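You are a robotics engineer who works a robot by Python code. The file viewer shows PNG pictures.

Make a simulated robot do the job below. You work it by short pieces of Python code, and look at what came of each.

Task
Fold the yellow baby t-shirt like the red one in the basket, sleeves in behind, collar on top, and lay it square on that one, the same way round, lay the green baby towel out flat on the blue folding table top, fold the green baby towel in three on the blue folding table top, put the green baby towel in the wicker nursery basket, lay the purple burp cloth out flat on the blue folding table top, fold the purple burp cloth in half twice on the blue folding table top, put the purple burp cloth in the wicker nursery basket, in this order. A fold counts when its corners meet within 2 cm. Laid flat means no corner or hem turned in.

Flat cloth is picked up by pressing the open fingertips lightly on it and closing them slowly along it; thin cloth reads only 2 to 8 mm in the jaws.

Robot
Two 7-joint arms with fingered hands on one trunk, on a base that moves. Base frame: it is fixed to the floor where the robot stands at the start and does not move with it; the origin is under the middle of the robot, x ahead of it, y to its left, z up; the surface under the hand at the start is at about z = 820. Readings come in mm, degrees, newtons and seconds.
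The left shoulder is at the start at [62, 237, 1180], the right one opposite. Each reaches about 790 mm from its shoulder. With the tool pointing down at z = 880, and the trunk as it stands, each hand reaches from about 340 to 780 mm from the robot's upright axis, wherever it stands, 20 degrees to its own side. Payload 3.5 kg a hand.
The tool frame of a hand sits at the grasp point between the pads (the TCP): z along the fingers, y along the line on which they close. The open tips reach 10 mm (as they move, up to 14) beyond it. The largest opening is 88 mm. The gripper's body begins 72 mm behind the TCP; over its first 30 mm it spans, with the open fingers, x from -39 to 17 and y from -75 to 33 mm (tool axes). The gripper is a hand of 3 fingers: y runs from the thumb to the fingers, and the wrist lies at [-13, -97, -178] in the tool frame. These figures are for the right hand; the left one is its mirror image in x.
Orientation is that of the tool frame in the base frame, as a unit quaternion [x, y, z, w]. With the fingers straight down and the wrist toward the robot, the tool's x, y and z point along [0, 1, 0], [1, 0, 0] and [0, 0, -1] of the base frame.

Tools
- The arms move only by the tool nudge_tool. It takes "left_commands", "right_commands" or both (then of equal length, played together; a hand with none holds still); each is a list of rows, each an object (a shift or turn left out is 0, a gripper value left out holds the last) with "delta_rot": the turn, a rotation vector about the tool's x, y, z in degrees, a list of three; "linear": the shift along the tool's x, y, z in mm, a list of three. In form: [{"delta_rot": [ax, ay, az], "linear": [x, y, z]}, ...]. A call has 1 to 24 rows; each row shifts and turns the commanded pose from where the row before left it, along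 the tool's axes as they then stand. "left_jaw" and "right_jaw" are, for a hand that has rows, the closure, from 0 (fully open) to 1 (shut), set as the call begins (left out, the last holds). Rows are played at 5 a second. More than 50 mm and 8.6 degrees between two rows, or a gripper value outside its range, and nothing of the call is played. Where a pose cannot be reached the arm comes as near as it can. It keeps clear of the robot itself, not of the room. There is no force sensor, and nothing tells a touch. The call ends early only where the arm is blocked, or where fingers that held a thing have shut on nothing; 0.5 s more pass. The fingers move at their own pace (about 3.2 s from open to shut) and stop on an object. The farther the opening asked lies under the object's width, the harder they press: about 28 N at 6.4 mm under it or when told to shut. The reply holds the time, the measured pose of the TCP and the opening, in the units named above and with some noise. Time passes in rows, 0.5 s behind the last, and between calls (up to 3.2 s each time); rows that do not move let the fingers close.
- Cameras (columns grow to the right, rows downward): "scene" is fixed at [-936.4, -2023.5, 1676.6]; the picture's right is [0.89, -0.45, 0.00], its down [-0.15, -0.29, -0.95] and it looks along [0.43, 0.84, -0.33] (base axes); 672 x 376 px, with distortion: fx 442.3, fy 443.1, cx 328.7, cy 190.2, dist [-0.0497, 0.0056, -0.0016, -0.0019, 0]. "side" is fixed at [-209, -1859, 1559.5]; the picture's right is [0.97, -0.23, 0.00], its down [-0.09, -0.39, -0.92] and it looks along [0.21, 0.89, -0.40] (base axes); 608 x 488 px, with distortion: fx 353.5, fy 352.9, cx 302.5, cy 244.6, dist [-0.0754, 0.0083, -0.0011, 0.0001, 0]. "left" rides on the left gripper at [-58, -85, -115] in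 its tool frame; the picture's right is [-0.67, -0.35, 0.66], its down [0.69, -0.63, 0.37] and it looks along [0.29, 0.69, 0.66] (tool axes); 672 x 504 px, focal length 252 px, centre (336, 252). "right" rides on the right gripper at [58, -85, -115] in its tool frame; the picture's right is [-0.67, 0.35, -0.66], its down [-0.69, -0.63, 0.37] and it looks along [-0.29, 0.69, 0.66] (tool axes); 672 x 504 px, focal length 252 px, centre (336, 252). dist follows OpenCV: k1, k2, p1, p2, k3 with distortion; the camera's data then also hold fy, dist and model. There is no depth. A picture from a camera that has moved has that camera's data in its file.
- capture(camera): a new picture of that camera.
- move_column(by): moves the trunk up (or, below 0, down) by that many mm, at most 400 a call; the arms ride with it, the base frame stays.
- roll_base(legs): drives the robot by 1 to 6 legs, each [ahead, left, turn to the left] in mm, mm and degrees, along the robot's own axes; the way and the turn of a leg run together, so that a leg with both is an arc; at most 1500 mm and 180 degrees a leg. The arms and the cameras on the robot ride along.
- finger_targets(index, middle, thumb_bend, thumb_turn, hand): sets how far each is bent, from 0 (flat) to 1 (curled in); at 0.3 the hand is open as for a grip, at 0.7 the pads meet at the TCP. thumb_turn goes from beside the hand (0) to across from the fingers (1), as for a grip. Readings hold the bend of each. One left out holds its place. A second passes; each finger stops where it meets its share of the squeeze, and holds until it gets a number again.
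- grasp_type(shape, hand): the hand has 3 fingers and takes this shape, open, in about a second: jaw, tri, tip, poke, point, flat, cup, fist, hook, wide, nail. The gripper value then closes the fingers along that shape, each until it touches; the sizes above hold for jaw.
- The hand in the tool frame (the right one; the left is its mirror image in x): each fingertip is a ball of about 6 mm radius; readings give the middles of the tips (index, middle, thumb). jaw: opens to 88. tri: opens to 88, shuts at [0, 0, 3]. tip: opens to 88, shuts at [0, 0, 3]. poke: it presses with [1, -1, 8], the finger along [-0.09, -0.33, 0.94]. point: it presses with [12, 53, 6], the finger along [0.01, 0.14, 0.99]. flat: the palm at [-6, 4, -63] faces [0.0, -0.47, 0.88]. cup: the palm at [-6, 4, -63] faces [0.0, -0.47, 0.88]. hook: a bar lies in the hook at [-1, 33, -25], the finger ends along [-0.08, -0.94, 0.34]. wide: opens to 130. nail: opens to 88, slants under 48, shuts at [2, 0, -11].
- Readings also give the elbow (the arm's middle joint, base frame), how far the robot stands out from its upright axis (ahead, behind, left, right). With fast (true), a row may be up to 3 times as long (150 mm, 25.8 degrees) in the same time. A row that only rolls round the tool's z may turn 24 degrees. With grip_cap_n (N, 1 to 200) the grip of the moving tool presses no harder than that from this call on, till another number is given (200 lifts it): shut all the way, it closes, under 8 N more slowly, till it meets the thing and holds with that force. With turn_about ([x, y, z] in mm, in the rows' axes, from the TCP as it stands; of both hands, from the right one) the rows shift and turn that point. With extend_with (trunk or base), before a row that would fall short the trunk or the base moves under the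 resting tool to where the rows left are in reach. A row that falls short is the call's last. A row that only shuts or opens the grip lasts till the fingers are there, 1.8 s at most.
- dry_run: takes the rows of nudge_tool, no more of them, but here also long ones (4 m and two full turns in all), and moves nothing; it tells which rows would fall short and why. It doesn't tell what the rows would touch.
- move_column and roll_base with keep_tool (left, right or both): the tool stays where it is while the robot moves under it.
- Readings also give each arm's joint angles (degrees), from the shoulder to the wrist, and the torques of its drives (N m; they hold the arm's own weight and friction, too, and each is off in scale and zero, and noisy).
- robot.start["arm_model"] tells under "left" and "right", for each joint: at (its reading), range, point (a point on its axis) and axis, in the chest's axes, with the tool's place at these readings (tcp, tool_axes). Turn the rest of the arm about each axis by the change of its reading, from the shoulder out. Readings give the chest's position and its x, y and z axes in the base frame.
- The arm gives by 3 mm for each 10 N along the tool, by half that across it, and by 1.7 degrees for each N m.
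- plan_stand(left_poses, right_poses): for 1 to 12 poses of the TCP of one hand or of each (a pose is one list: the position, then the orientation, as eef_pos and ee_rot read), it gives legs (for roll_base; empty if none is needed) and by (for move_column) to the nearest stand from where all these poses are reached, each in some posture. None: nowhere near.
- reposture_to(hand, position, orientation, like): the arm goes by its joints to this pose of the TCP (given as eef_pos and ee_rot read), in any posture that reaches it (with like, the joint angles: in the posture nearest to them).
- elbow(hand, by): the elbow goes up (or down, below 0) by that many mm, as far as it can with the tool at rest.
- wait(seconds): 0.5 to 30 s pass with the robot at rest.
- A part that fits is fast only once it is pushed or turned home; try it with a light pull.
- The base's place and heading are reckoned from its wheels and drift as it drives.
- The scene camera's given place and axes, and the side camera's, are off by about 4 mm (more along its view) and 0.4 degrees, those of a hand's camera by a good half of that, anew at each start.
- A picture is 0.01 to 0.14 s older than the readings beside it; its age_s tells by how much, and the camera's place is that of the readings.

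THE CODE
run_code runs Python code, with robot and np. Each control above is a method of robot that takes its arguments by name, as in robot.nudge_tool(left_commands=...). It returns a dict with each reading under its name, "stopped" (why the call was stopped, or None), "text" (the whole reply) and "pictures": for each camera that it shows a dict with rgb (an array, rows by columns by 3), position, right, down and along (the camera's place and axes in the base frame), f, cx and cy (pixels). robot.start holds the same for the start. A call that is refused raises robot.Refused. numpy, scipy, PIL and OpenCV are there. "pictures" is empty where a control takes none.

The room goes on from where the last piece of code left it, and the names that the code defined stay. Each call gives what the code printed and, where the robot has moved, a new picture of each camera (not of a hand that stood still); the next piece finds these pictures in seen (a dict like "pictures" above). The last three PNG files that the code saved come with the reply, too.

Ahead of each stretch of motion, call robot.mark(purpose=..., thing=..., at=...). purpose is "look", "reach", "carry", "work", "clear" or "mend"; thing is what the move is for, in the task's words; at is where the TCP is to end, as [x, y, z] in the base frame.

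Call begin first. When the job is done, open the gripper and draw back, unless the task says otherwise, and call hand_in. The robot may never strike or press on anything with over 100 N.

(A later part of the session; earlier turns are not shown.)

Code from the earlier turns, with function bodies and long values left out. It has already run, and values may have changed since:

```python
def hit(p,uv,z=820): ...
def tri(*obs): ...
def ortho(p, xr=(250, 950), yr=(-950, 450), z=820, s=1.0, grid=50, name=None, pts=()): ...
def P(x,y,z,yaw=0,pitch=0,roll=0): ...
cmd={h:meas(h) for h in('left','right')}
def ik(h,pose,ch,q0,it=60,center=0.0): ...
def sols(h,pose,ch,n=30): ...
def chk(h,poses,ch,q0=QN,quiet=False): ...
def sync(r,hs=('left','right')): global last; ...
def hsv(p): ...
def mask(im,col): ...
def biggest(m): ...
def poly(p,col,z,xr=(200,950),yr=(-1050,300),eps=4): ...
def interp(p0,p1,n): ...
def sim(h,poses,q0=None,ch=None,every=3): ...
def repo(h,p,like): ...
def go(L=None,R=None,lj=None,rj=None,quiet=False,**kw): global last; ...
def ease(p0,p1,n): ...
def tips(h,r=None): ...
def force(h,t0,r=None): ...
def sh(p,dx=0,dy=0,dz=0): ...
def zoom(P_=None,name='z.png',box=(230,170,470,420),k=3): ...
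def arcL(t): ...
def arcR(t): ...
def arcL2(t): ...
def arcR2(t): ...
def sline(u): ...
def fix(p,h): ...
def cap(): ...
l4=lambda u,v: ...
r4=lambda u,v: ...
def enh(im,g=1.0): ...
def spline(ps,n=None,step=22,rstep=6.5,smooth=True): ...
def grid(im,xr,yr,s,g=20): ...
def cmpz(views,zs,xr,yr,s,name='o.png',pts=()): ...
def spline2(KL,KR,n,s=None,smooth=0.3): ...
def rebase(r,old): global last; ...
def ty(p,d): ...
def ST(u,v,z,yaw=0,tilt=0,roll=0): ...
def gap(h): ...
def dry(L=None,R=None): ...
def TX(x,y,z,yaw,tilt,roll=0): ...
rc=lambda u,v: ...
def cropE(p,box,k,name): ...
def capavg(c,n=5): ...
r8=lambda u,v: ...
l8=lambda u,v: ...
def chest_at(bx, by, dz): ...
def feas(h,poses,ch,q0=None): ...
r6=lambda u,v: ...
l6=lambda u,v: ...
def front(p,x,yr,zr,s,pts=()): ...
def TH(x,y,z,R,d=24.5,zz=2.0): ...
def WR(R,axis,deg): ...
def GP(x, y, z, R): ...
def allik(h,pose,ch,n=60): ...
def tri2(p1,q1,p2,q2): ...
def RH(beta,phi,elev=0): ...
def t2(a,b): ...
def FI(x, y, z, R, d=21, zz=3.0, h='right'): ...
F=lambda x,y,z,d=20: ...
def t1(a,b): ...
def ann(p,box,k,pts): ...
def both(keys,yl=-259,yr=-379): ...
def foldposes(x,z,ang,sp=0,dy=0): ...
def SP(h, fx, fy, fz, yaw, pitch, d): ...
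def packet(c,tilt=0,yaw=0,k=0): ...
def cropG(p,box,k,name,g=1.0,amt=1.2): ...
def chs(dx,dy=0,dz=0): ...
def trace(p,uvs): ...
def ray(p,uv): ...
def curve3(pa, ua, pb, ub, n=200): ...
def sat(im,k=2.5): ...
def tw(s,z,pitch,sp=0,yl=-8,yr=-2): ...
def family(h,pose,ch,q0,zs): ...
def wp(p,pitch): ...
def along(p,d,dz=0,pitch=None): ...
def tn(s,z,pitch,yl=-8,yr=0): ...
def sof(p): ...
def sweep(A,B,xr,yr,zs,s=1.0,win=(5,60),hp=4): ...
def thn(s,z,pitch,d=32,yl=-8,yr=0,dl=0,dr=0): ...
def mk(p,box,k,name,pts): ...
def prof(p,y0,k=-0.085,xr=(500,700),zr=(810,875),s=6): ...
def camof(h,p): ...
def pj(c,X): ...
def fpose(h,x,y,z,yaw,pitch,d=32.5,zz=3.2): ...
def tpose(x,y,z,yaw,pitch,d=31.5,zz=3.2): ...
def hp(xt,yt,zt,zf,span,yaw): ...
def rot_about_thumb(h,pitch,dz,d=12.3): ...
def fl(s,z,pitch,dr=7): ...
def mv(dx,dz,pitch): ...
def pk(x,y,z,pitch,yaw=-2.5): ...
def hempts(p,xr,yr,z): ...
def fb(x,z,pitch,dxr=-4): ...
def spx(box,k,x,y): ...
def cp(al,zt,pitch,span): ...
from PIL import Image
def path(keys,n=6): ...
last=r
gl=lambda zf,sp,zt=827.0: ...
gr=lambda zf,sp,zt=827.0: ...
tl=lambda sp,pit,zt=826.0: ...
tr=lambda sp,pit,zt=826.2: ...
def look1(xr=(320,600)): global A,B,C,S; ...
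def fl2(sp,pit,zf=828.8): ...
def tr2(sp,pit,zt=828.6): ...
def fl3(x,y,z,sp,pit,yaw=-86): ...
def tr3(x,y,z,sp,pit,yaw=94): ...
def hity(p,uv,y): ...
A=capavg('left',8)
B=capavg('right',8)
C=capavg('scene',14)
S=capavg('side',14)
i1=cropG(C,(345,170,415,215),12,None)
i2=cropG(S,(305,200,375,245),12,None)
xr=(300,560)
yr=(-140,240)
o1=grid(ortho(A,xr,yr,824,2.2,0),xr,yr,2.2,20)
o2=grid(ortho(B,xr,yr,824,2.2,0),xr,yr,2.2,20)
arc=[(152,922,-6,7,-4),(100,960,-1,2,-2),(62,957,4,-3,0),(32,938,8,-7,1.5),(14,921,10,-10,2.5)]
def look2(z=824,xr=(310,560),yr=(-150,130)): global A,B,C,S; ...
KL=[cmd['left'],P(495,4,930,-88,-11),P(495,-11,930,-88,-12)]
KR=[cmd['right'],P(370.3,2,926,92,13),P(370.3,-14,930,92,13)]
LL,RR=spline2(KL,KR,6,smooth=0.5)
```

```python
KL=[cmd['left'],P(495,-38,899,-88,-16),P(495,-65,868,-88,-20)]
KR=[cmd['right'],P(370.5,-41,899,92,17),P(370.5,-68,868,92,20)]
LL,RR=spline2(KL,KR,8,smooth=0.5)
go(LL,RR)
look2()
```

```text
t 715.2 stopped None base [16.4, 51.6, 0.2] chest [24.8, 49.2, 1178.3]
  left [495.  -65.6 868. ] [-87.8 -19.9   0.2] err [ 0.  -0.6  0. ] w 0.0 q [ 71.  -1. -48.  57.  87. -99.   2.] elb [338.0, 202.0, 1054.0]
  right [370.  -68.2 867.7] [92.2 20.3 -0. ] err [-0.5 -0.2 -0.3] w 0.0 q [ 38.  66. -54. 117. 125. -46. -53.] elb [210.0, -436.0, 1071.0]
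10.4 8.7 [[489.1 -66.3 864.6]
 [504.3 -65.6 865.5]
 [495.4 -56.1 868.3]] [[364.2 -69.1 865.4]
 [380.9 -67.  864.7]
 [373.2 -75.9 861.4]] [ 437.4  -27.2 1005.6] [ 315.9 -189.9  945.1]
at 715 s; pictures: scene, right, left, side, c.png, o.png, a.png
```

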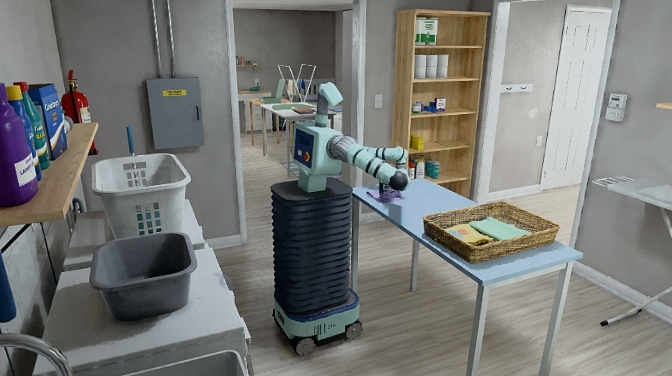

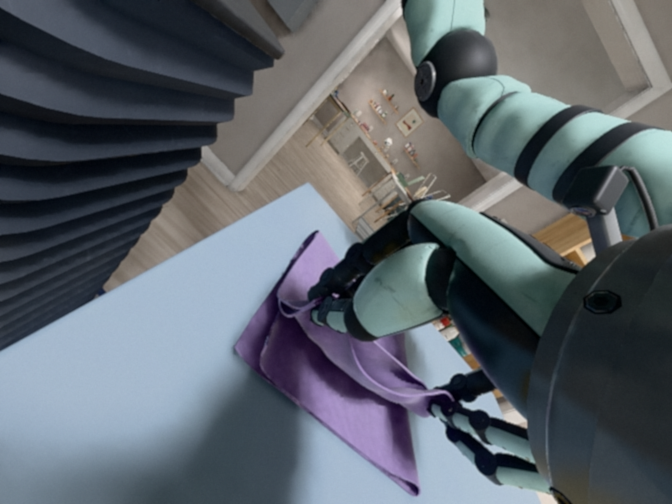

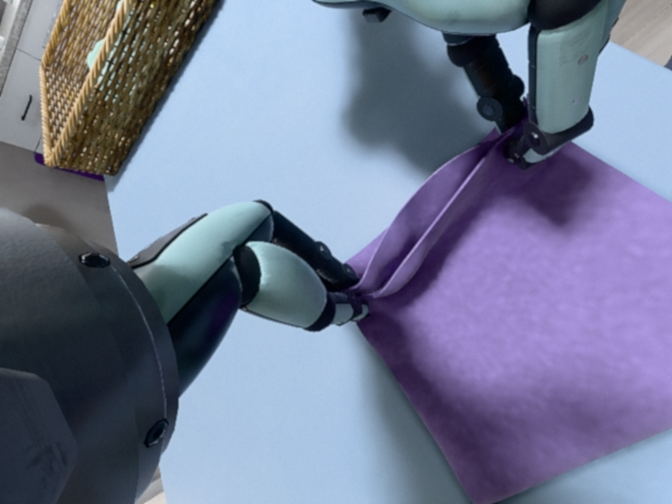

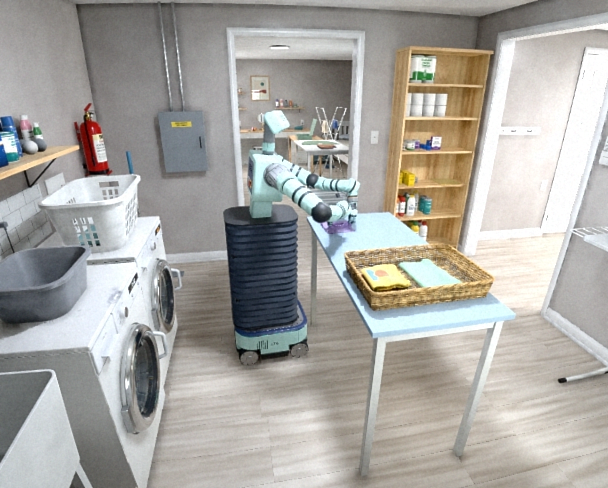

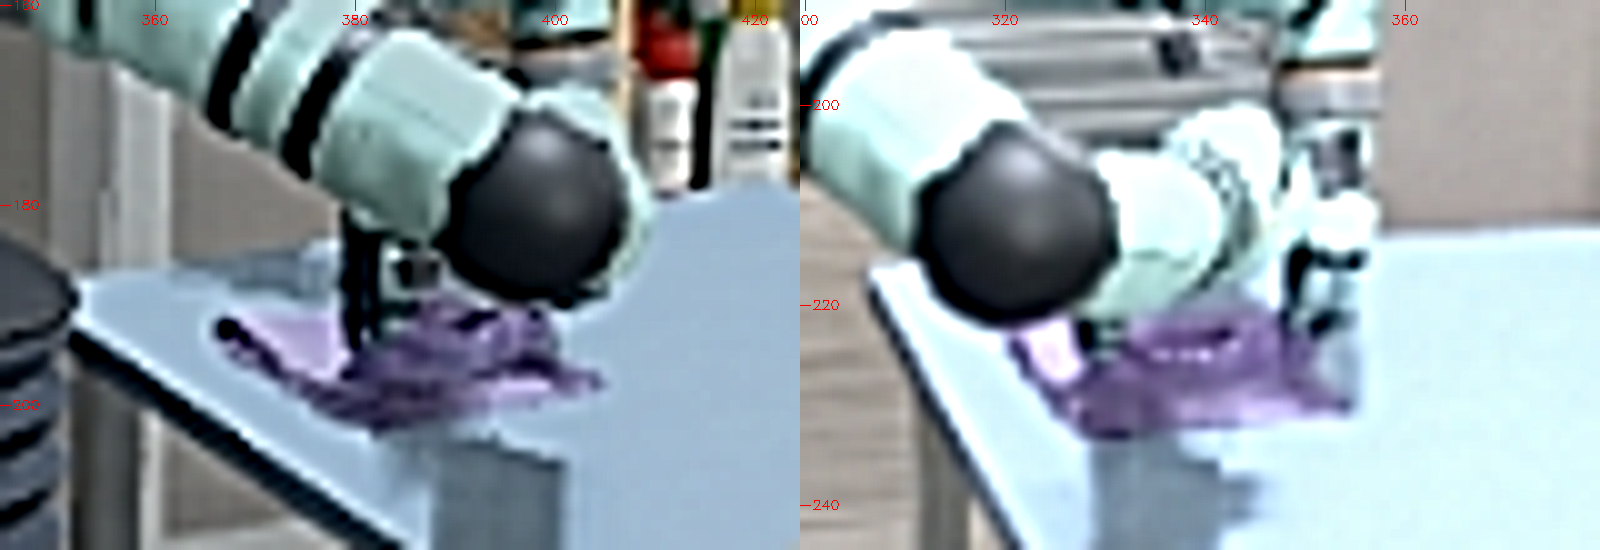

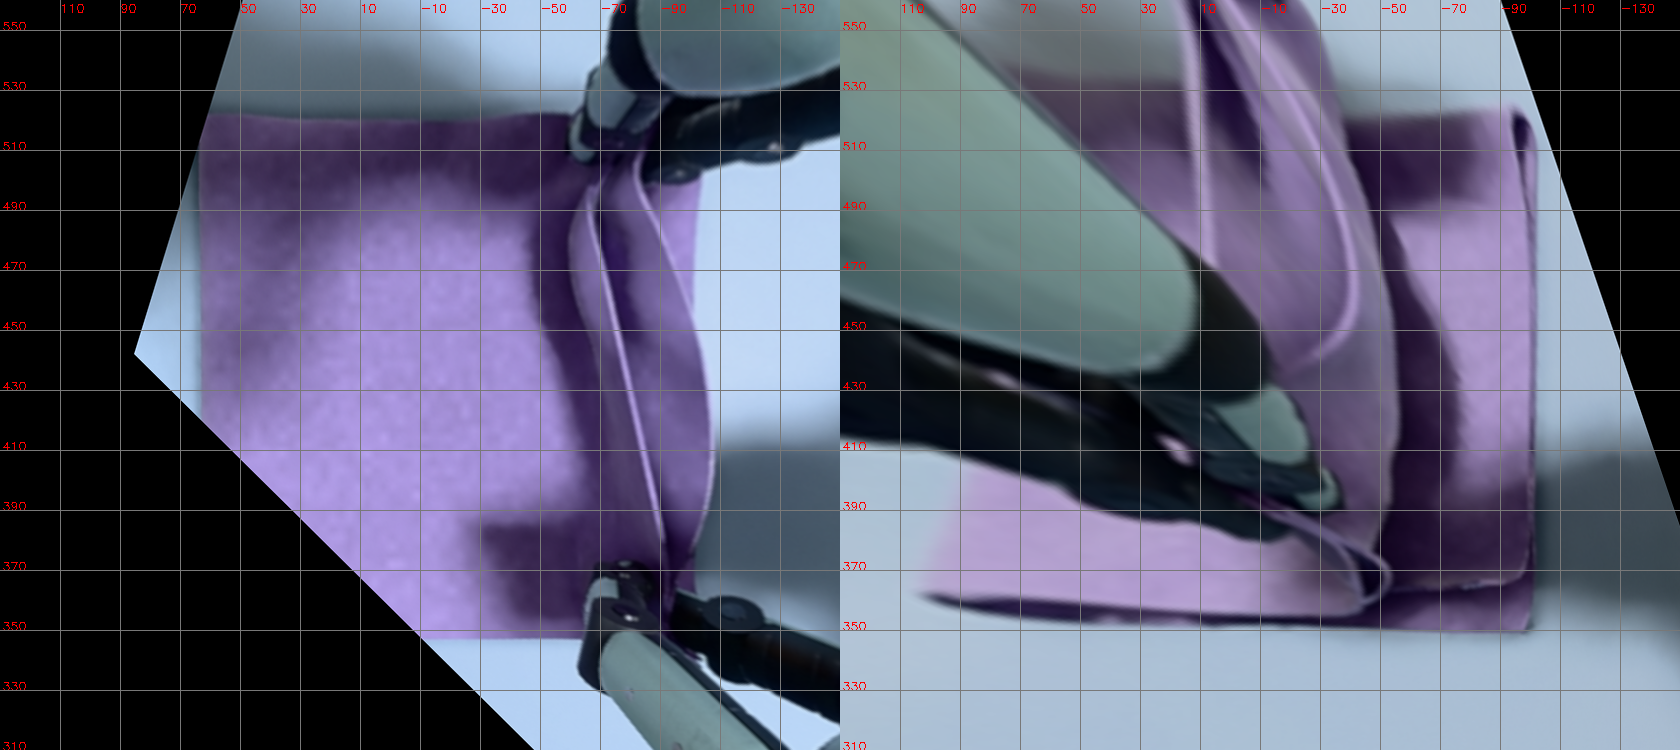

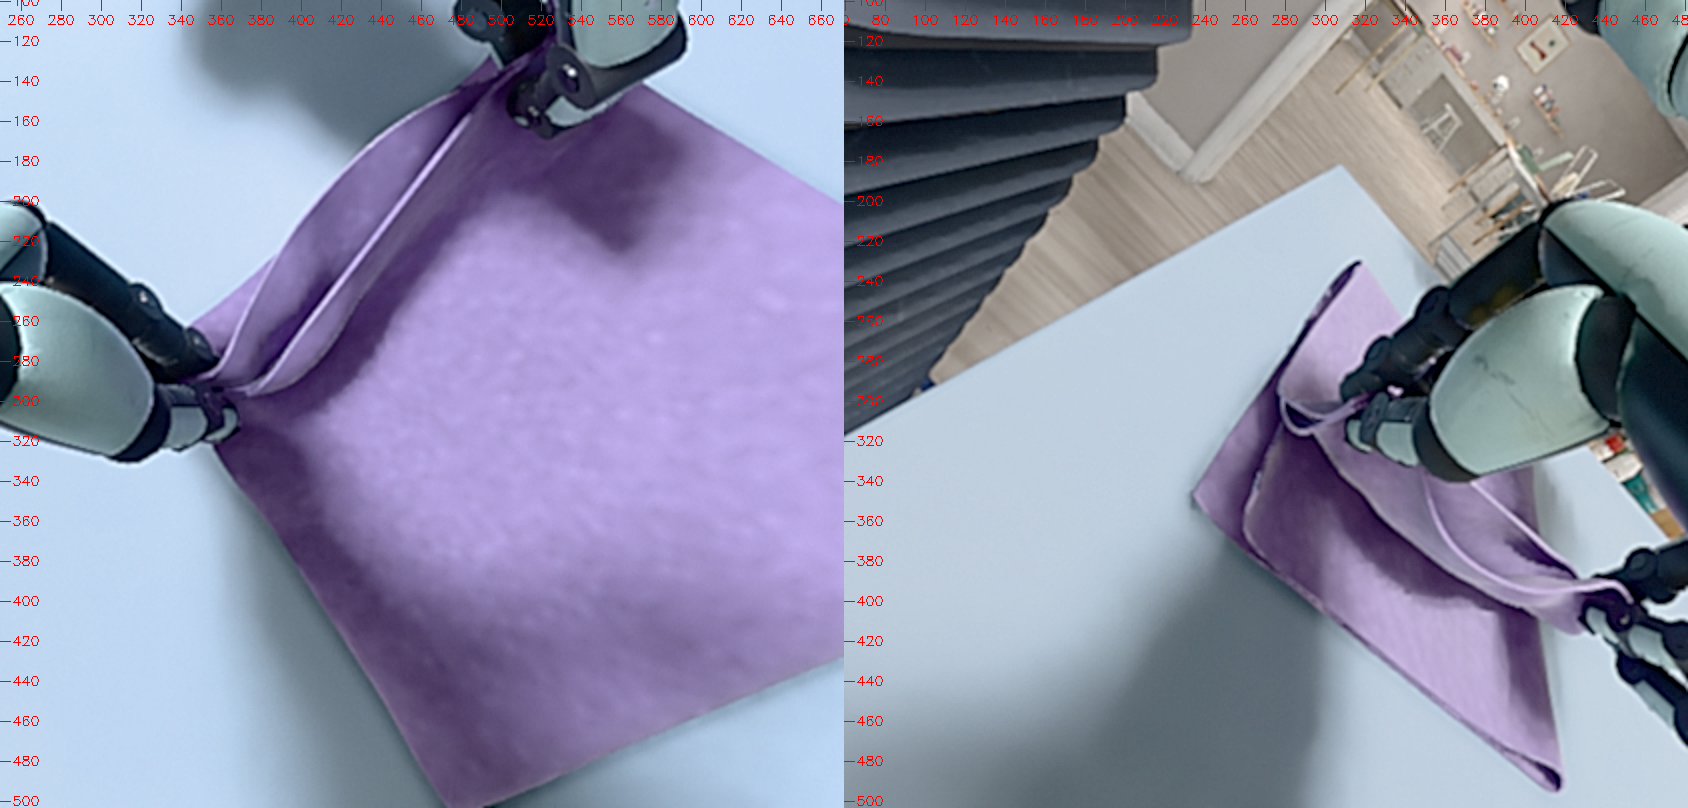

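```python
KL=[cmd['left'],P(495,-78,851,-88,-21),P(495,-86,840,-88,-22)]
KR=[cmd['right'],P(370.8,-75,852,92,21),P(371,-79,841,92,22)]
LL,RR=spline2(KL,KR,5,smooth=0.5)
go(LL,RR)
look2()
```

```text
t 716.6 stopped None base [16.4, 51.6, 0.2] chest [24.5, 49.0, 1178.6]
  left [495.2 -86.2 839.8] [-87.8 -22.1   0.1] err [ 0.2 -0.2 -0.2] w 0.0 q [ 77.  -6. -58.  43.  90. -88.  -5.] elb [335.0, 170.1, 1075.0]
  right [370.6 -79.  840.4] [92.4 22.3 -0.4] err [-0.4  0.  -0.6] w 0.0 q [ 32.  64. -52. 112. 129. -48. -62.] elb [196.0, -434.0, 1051.0]
10.4 7.6 [[489.3 -86.8 836.4]
 [504.5 -86.1 837.2]
 [495.6 -76.7 840.5]] [[364.8 -79.8 838.1]
 [381.5 -77.7 837.5]
 [373.6 -85.8 835.1]] [437.9 -53.3 978.9] [ 316.6 -203.4  913.5]
at 717 s; pictures: scene, right, left, side, c.png, o.png, a.png
```

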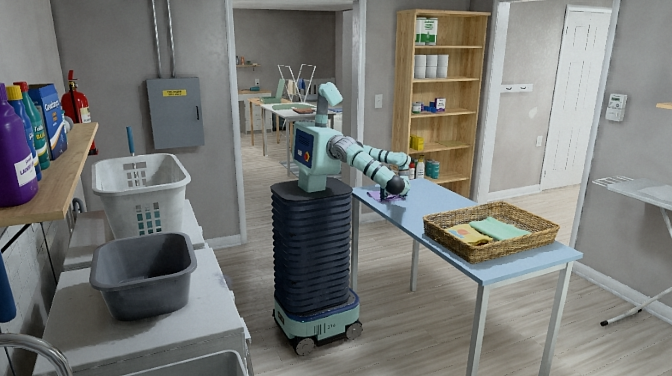

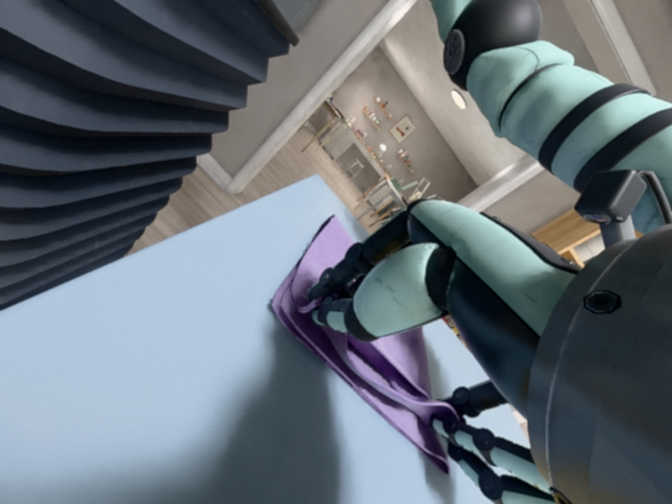

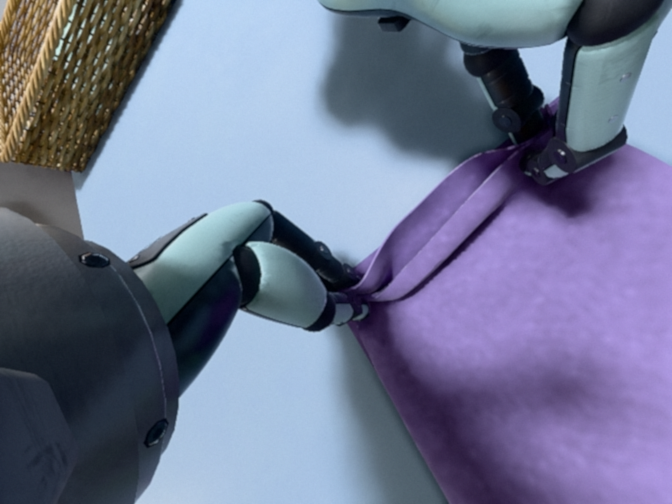

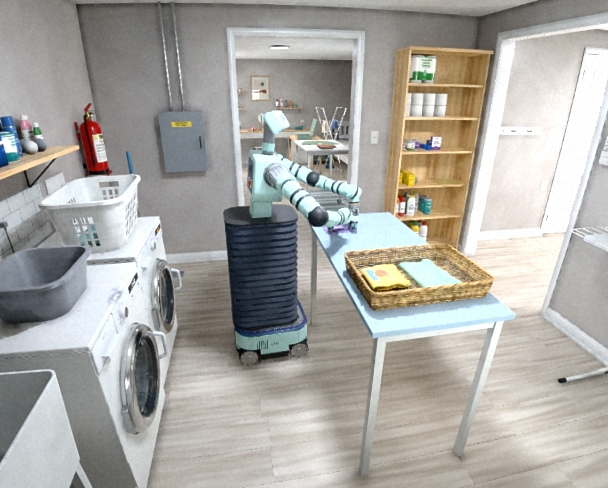

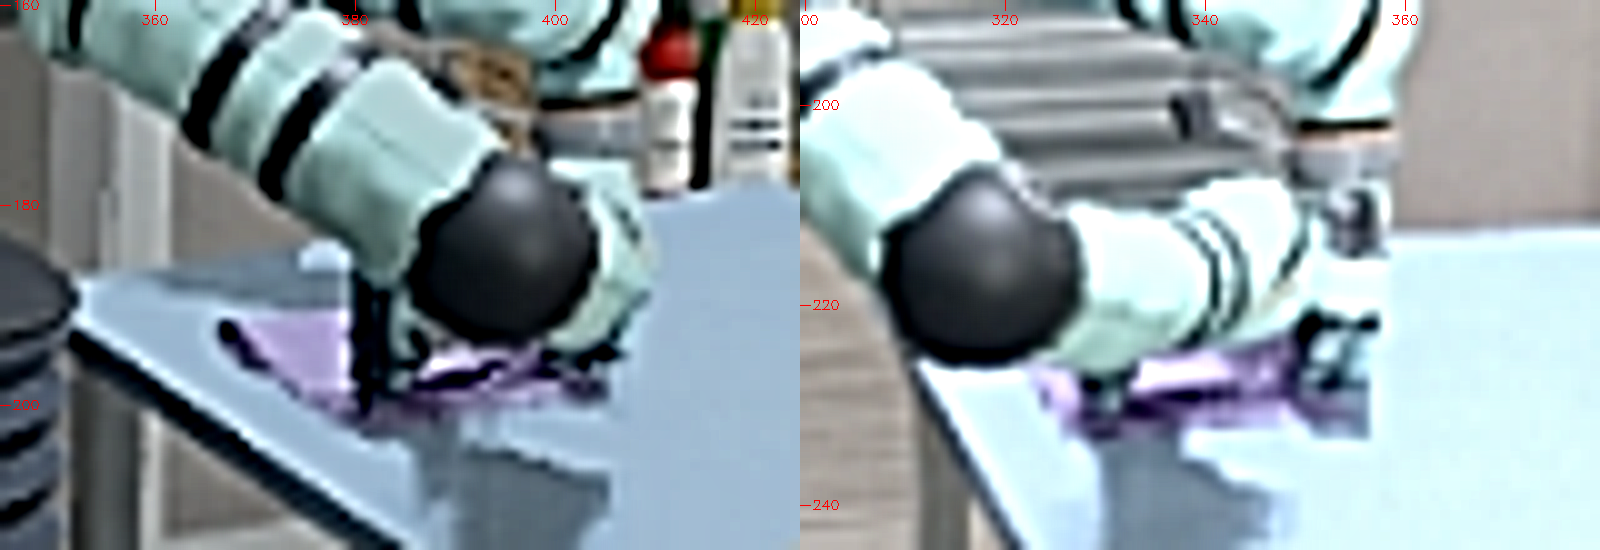

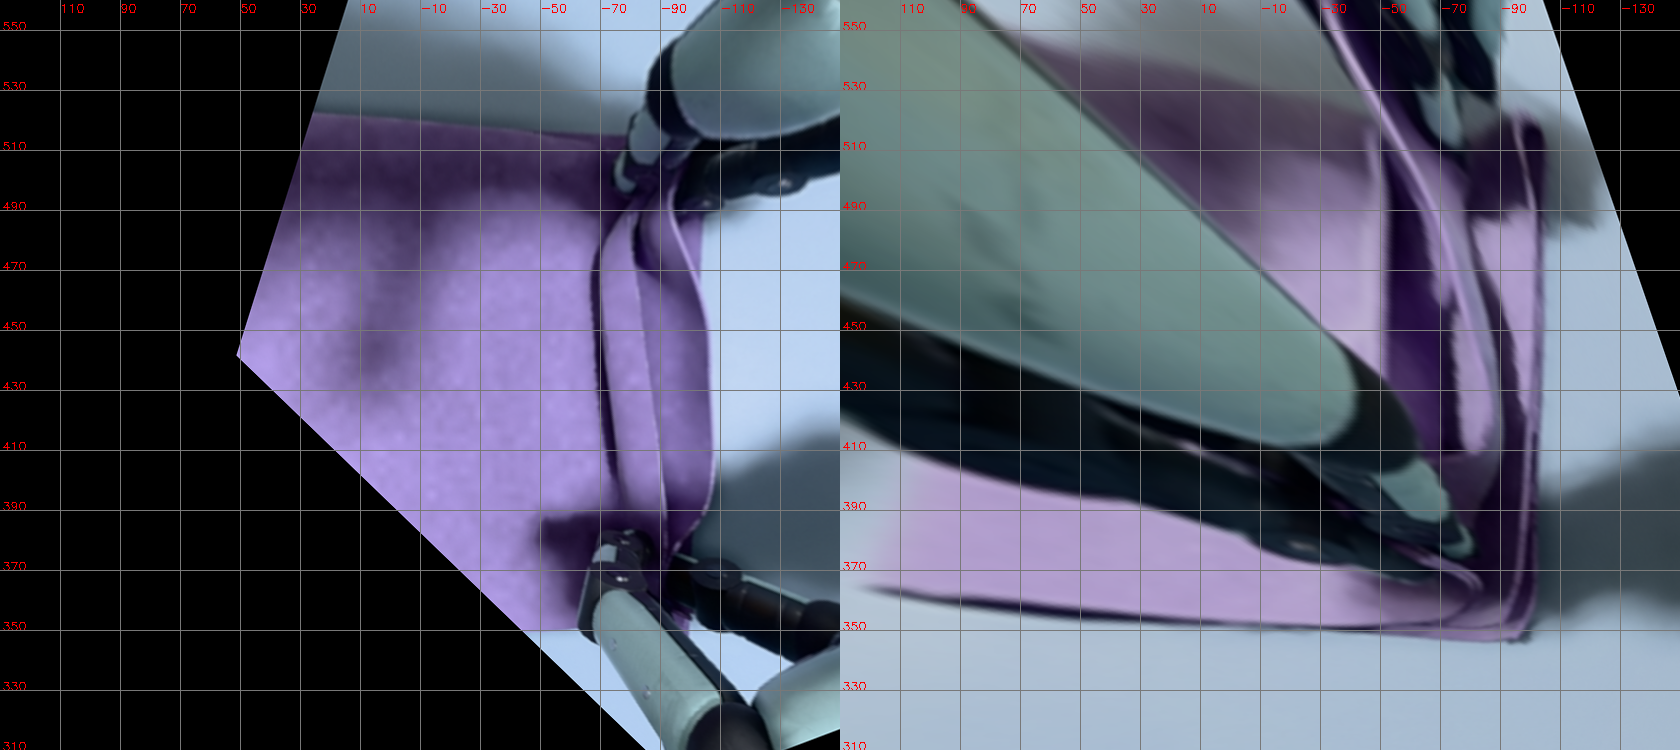

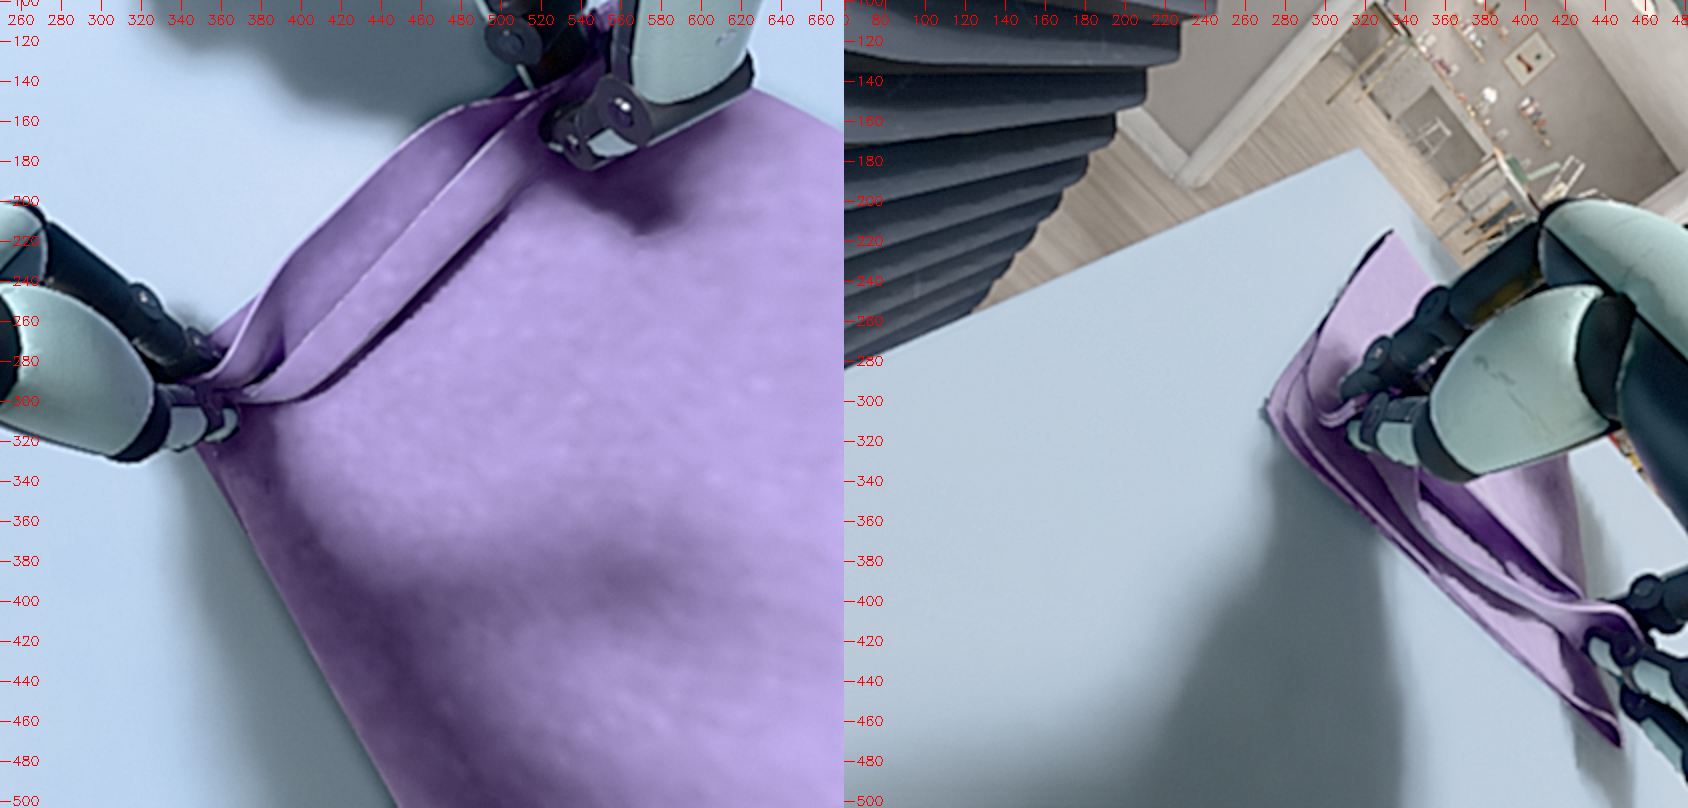

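```python
robot.mark(purpose='clear',thing='purple burp cloth: let the edge fall onto the stack',at=[368,-112,890])
sch=[(0,0,20,11),(-0.5,0,17,14),(-2,-0.2,13,19),(-4.5,-0.6,9,24),(-7.5,-1,6,29),(-10.5,-1,4,33),(-13.5,-1,3,35),(-15.5,2.5,2,35)]
RR=[fpose('right',373.4,-78.8+dy,838.5+dz,92,p,sp/2-5*(i==0)-3*(i==1)-1*(i==2),2.6) for i,(dy,dz,p,sp) in enumerate(sch)]
LL=[tpose(495.3,-76.7+dy*1.05,840.7+dz*3,-88,-p,sp/2+3.5*(i==0)+2.5*(i==1)+1*(i==2),2.9) for i,(dy,dz,p,sp) in enumerate(sch[:-1])]
LL.append(tpose(495.3,-93,842,-88,-2,17.5,2.9))
for a,b in zip([cmd['left']]+LL,[cmd['right']]+RR): print(a[0].round(1),b[0].round(1))
L2,R2=spline2([LL[-1],P(494,-108,866,-86,0),P(492,-92,892,-82,2)],[RR[-1],P(370,-113,866,90,2),P(368,-112,890,86,4)],6,smooth=0.3)
dry(LL+L2,RR+R2)
go(LL+L2,RR+R2,lj=0.74,rj=0.74)
look2()
```

```text
[495. -86. 840.] [371. -79. 841.]
[495.6 -86.1 840.3] [371.4 -80.2 840.8]
[495.6 -87.2 840.7] [371.6 -84.  839.8]
[495.7 -89.7 840.6] [371.7 -89.7 838.9]
[495.7 -93.7 839.9] [371.8 -95.6 838.6]
[495.8 -99.3 839.1] [ 371.9 -101.1  838.6]
[ 495.9 -104.4  839.4] [ 372.  -106.   838.9]
[ 495.9 -108.5  839.7] [ 372.  -110.   839.2]
[ 495.9 -110.6  844.3] [ 372.  -111.9  843. ]
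every row is in reach
left fingertips at the last pose, as now bent (base frame): [[486.0, -95.0, 889.0], [501.0, -92.0, 890.0], [491.0, -83.0, 889.0]]
right fingertips at the last pose, as now bent (base frame): [[361.0, -113.0, 887.0], [379.0, -112.0, 886.0], [370.0, -121.0, 887.0]]
t 719.8 stopped None base [16.4, 51.6, 0.2] chest [24.4, 49.7, 1179.0]
  left [492.1 -92.2 892.1] [-82.    2.    0.1] err [ 0.1 -0.2  0.1] w 23.8 q [ 68.  10. -55.  73.  87. -71.   1.] elb [347.0, 262.0, 1046.0]
  right [ 367.3 -111.4  889.1] [86.   4.1 -0.1] err [-0.7  0.6 -0.9] w 22.5 q [ 49.  76. -62. 126. 108. -47. -25.] elb [217.0, -452.0, 1137.0]
35.8 37.2 [[ 489.8 -109.9  890.2]
 [ 502.6 -108.2  889.6]
 [ 489.4  -73.8  889.4]] [[ 363.3  -93.2  886.4]
 [ 377.5  -93.4  887.7]
 [ 365.7 -130.2  885.2]] [ 424.4  -11.6 1004.7] [ 302.3 -200.2  996.9]
at 720 s; pictures: scene, right, left, side, c.png, o.png, a.png
```

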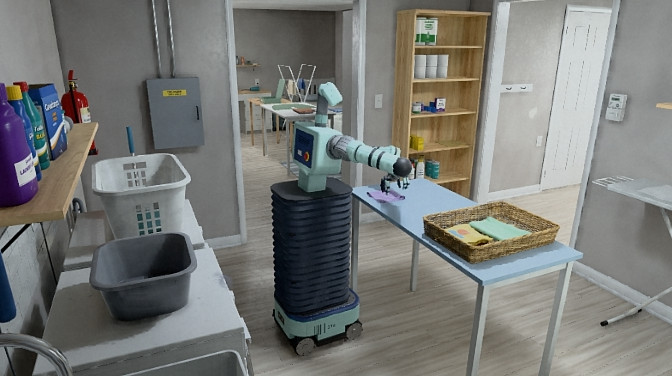

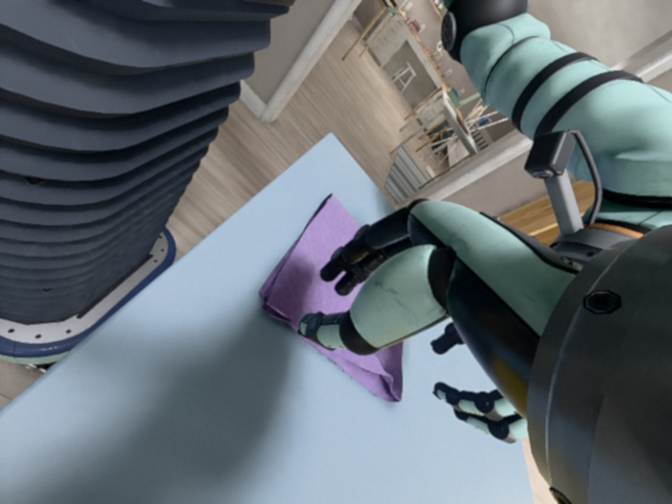

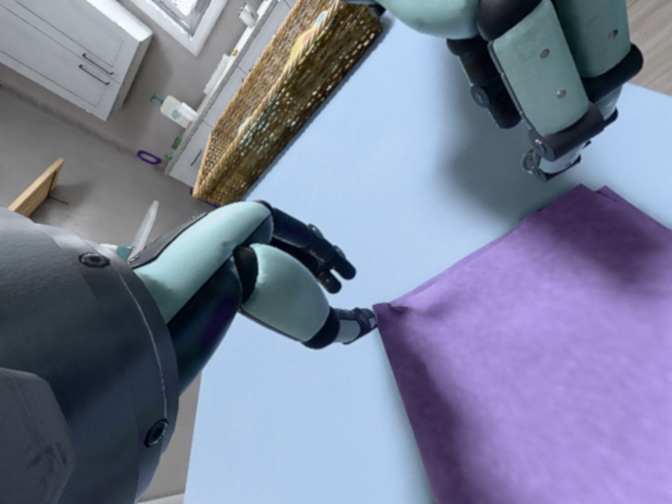

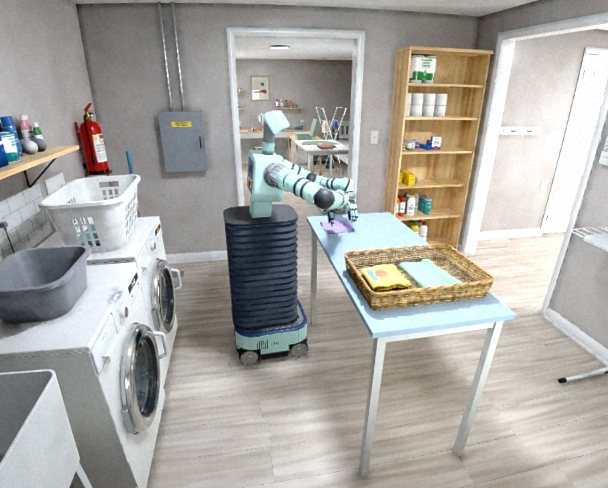

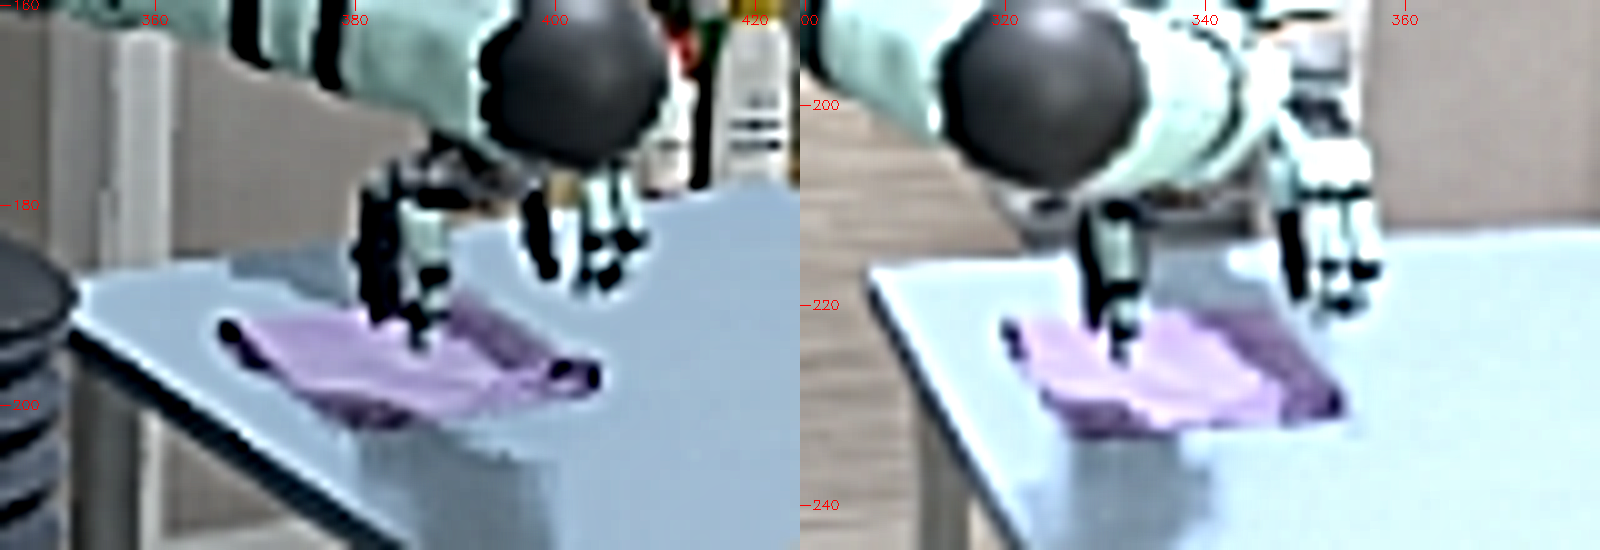

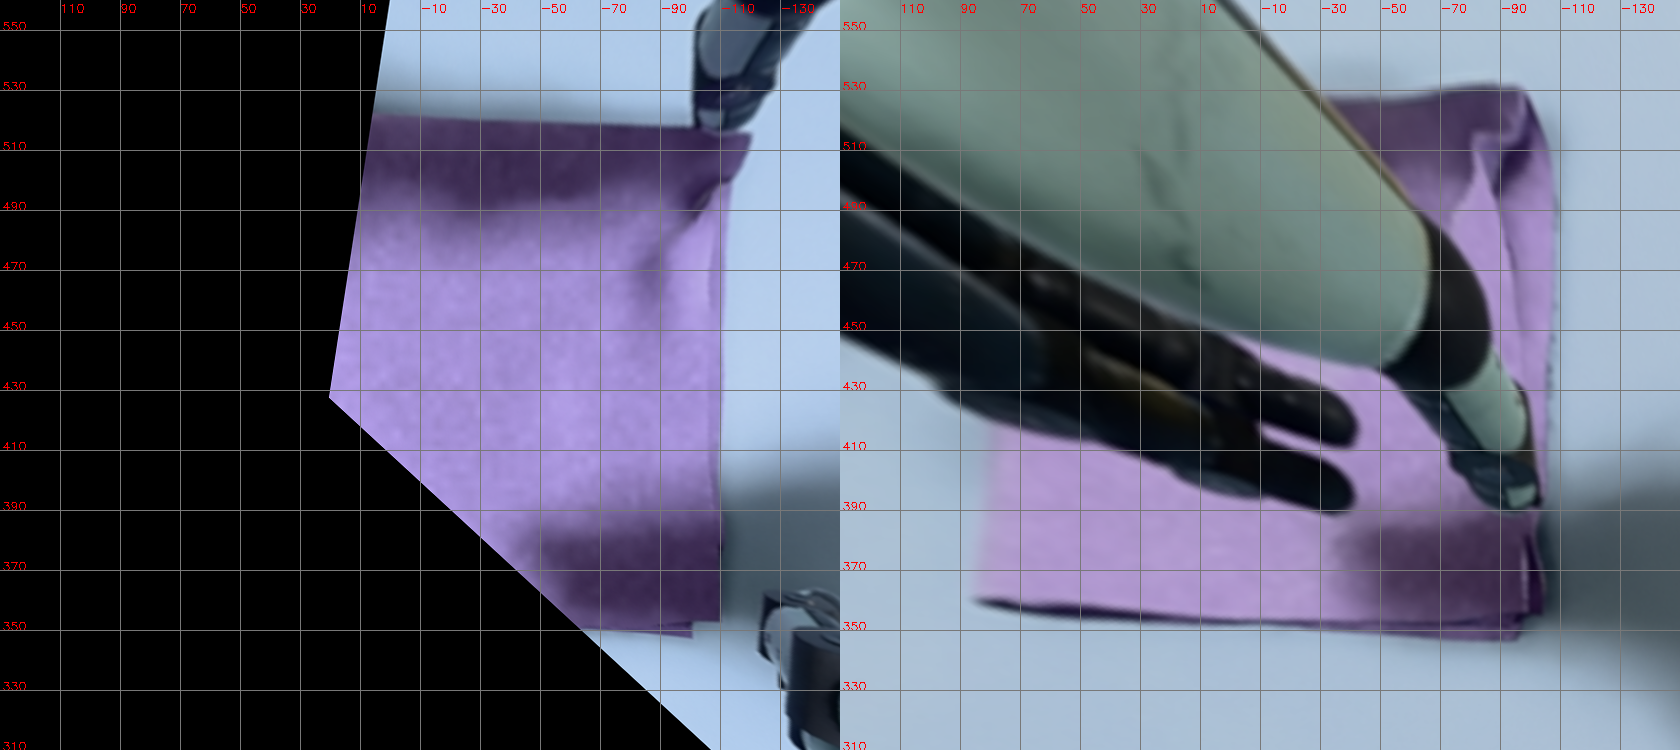

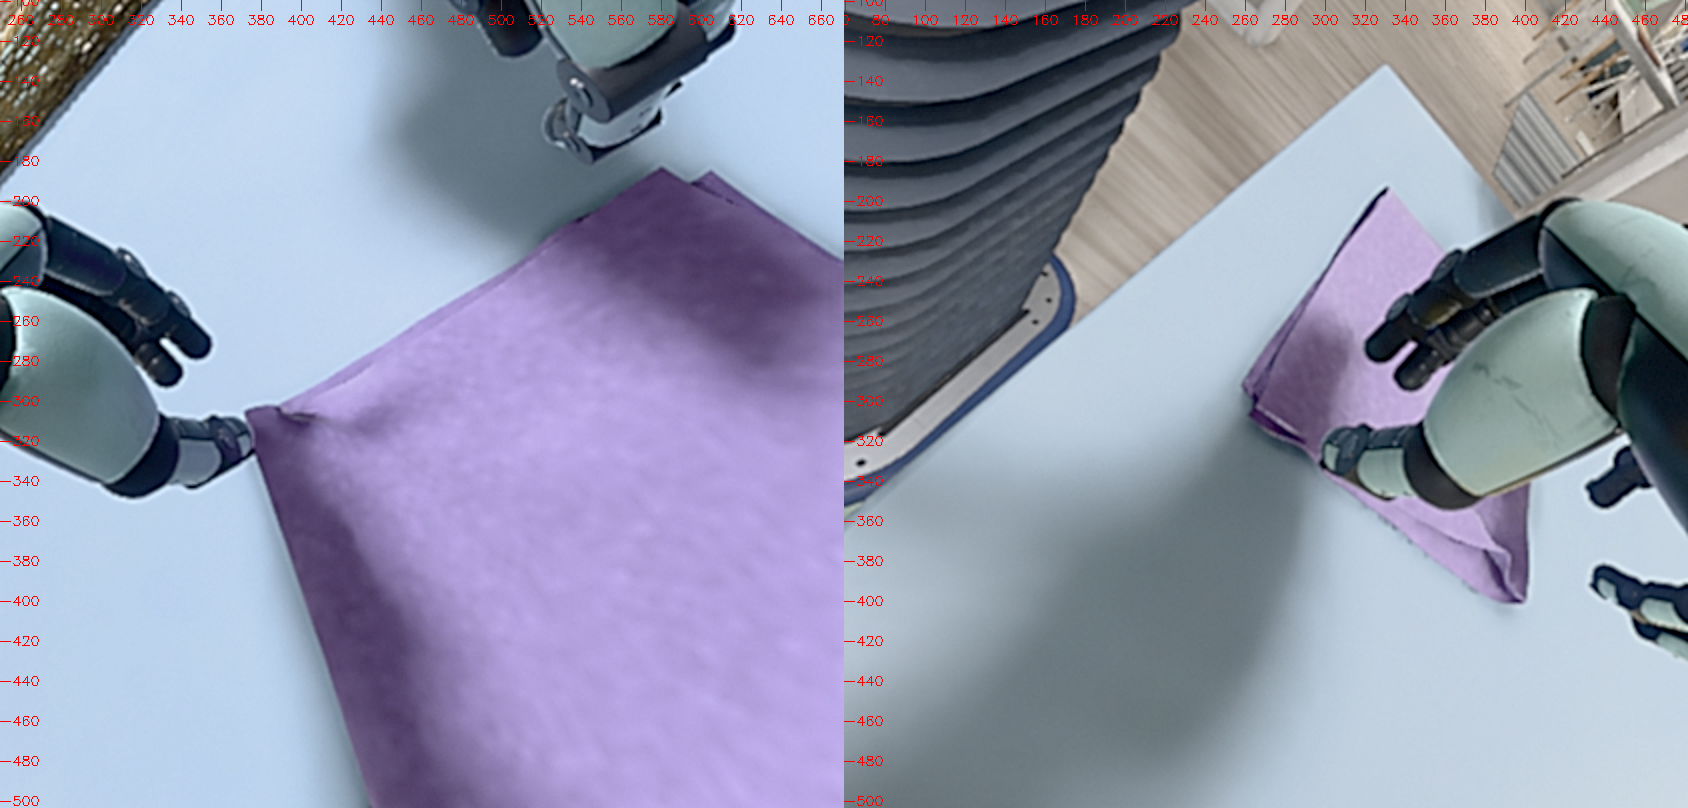

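```python
A=capavg('left',16); B=capavg('right',16)
i1=cropG(A,(560,165,630,235),12,None,g=0.6); i2=cropG(B,(245,265,315,335),12,None,g=0.55)
Image.fromarray(np.hstack([i1,i2])).save('/tmp/a.png')
i1=cropG(A,(360,275,430,345),12,None,g=0.7); i2=cropG(B,(345,340,415,410),12,None,g=0.7)
Image.fromarray(np.hstack([i1,i2])).save('/tmp/b.png')
```

```text
at 720 s; pictures: a.png, b.png
```

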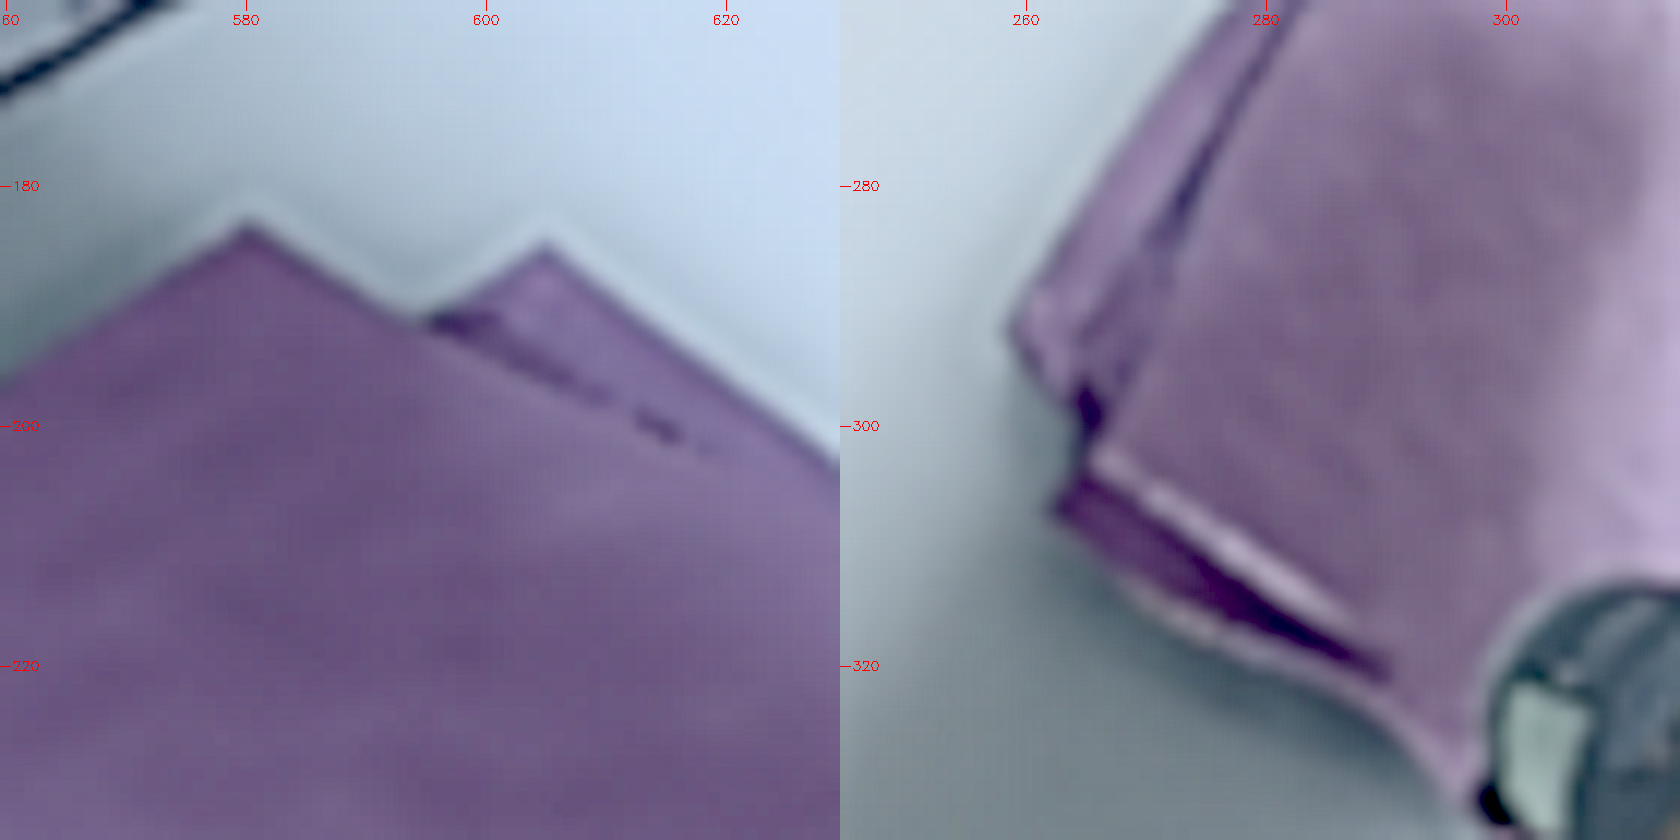

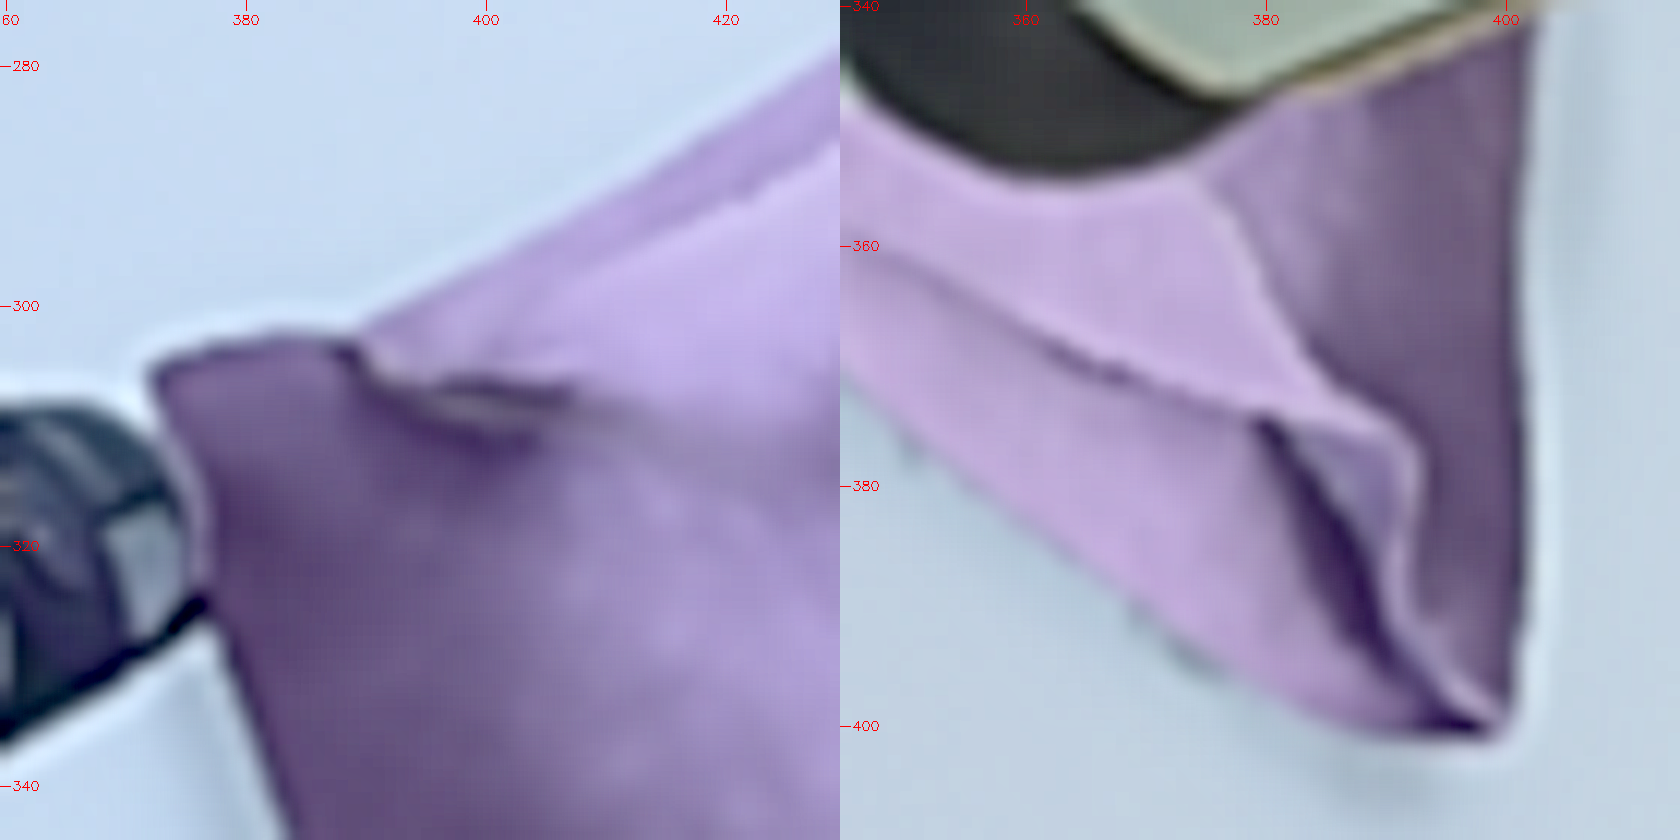

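```python
print('bottom corner',tri((A,(605,184.7)),(B,(258.3,291.8))))
print('top corner',tri((A,(580,183)),(B,(265.3,302.8))))
print('inner corner (B only)',[hit(B,(262,306.8),z).round(1) for z in (822,826,830)])
print('second corner? (B only)',[hit(B,(264,297.5),z).round(1) for z in (824,828,832)])
print('top crease end',tri((A,(371.7,305.5)),(B,(400,400.5))))
print('bump',tri((A,(396,308.5)),(B,(392,376.5))))
print('fold near end',hit(B,(331,193),835))
```

```text
bottom corner (array([347.2, -98.1, 827.3]), [1.8, 1.8])
top corner (array([ 354.8, -104.8,  832.1]), [1.7, 1.7])
inner corner (B only) [array([ 355.8, -102.3,  822. ]), array([ 354.6, -104.6,  826. ]), array([ 353.4, -106.8,  830. ])]
second corner? (B only) [array([352.8, -96.1, 824. ]), array([351.7, -98.5, 828. ]), array([ 350.5, -100.9,  832. ])]
top crease end (array([ 505.9, -108.8,  842.6]), [0.2, 0.2])
bump (array([488.2, -95.2, 844.6]), [0.6, 0.6])
fold near end [355.3  65.7 835. ]
at 720 s; pictures: none, as the robot has not moved
```

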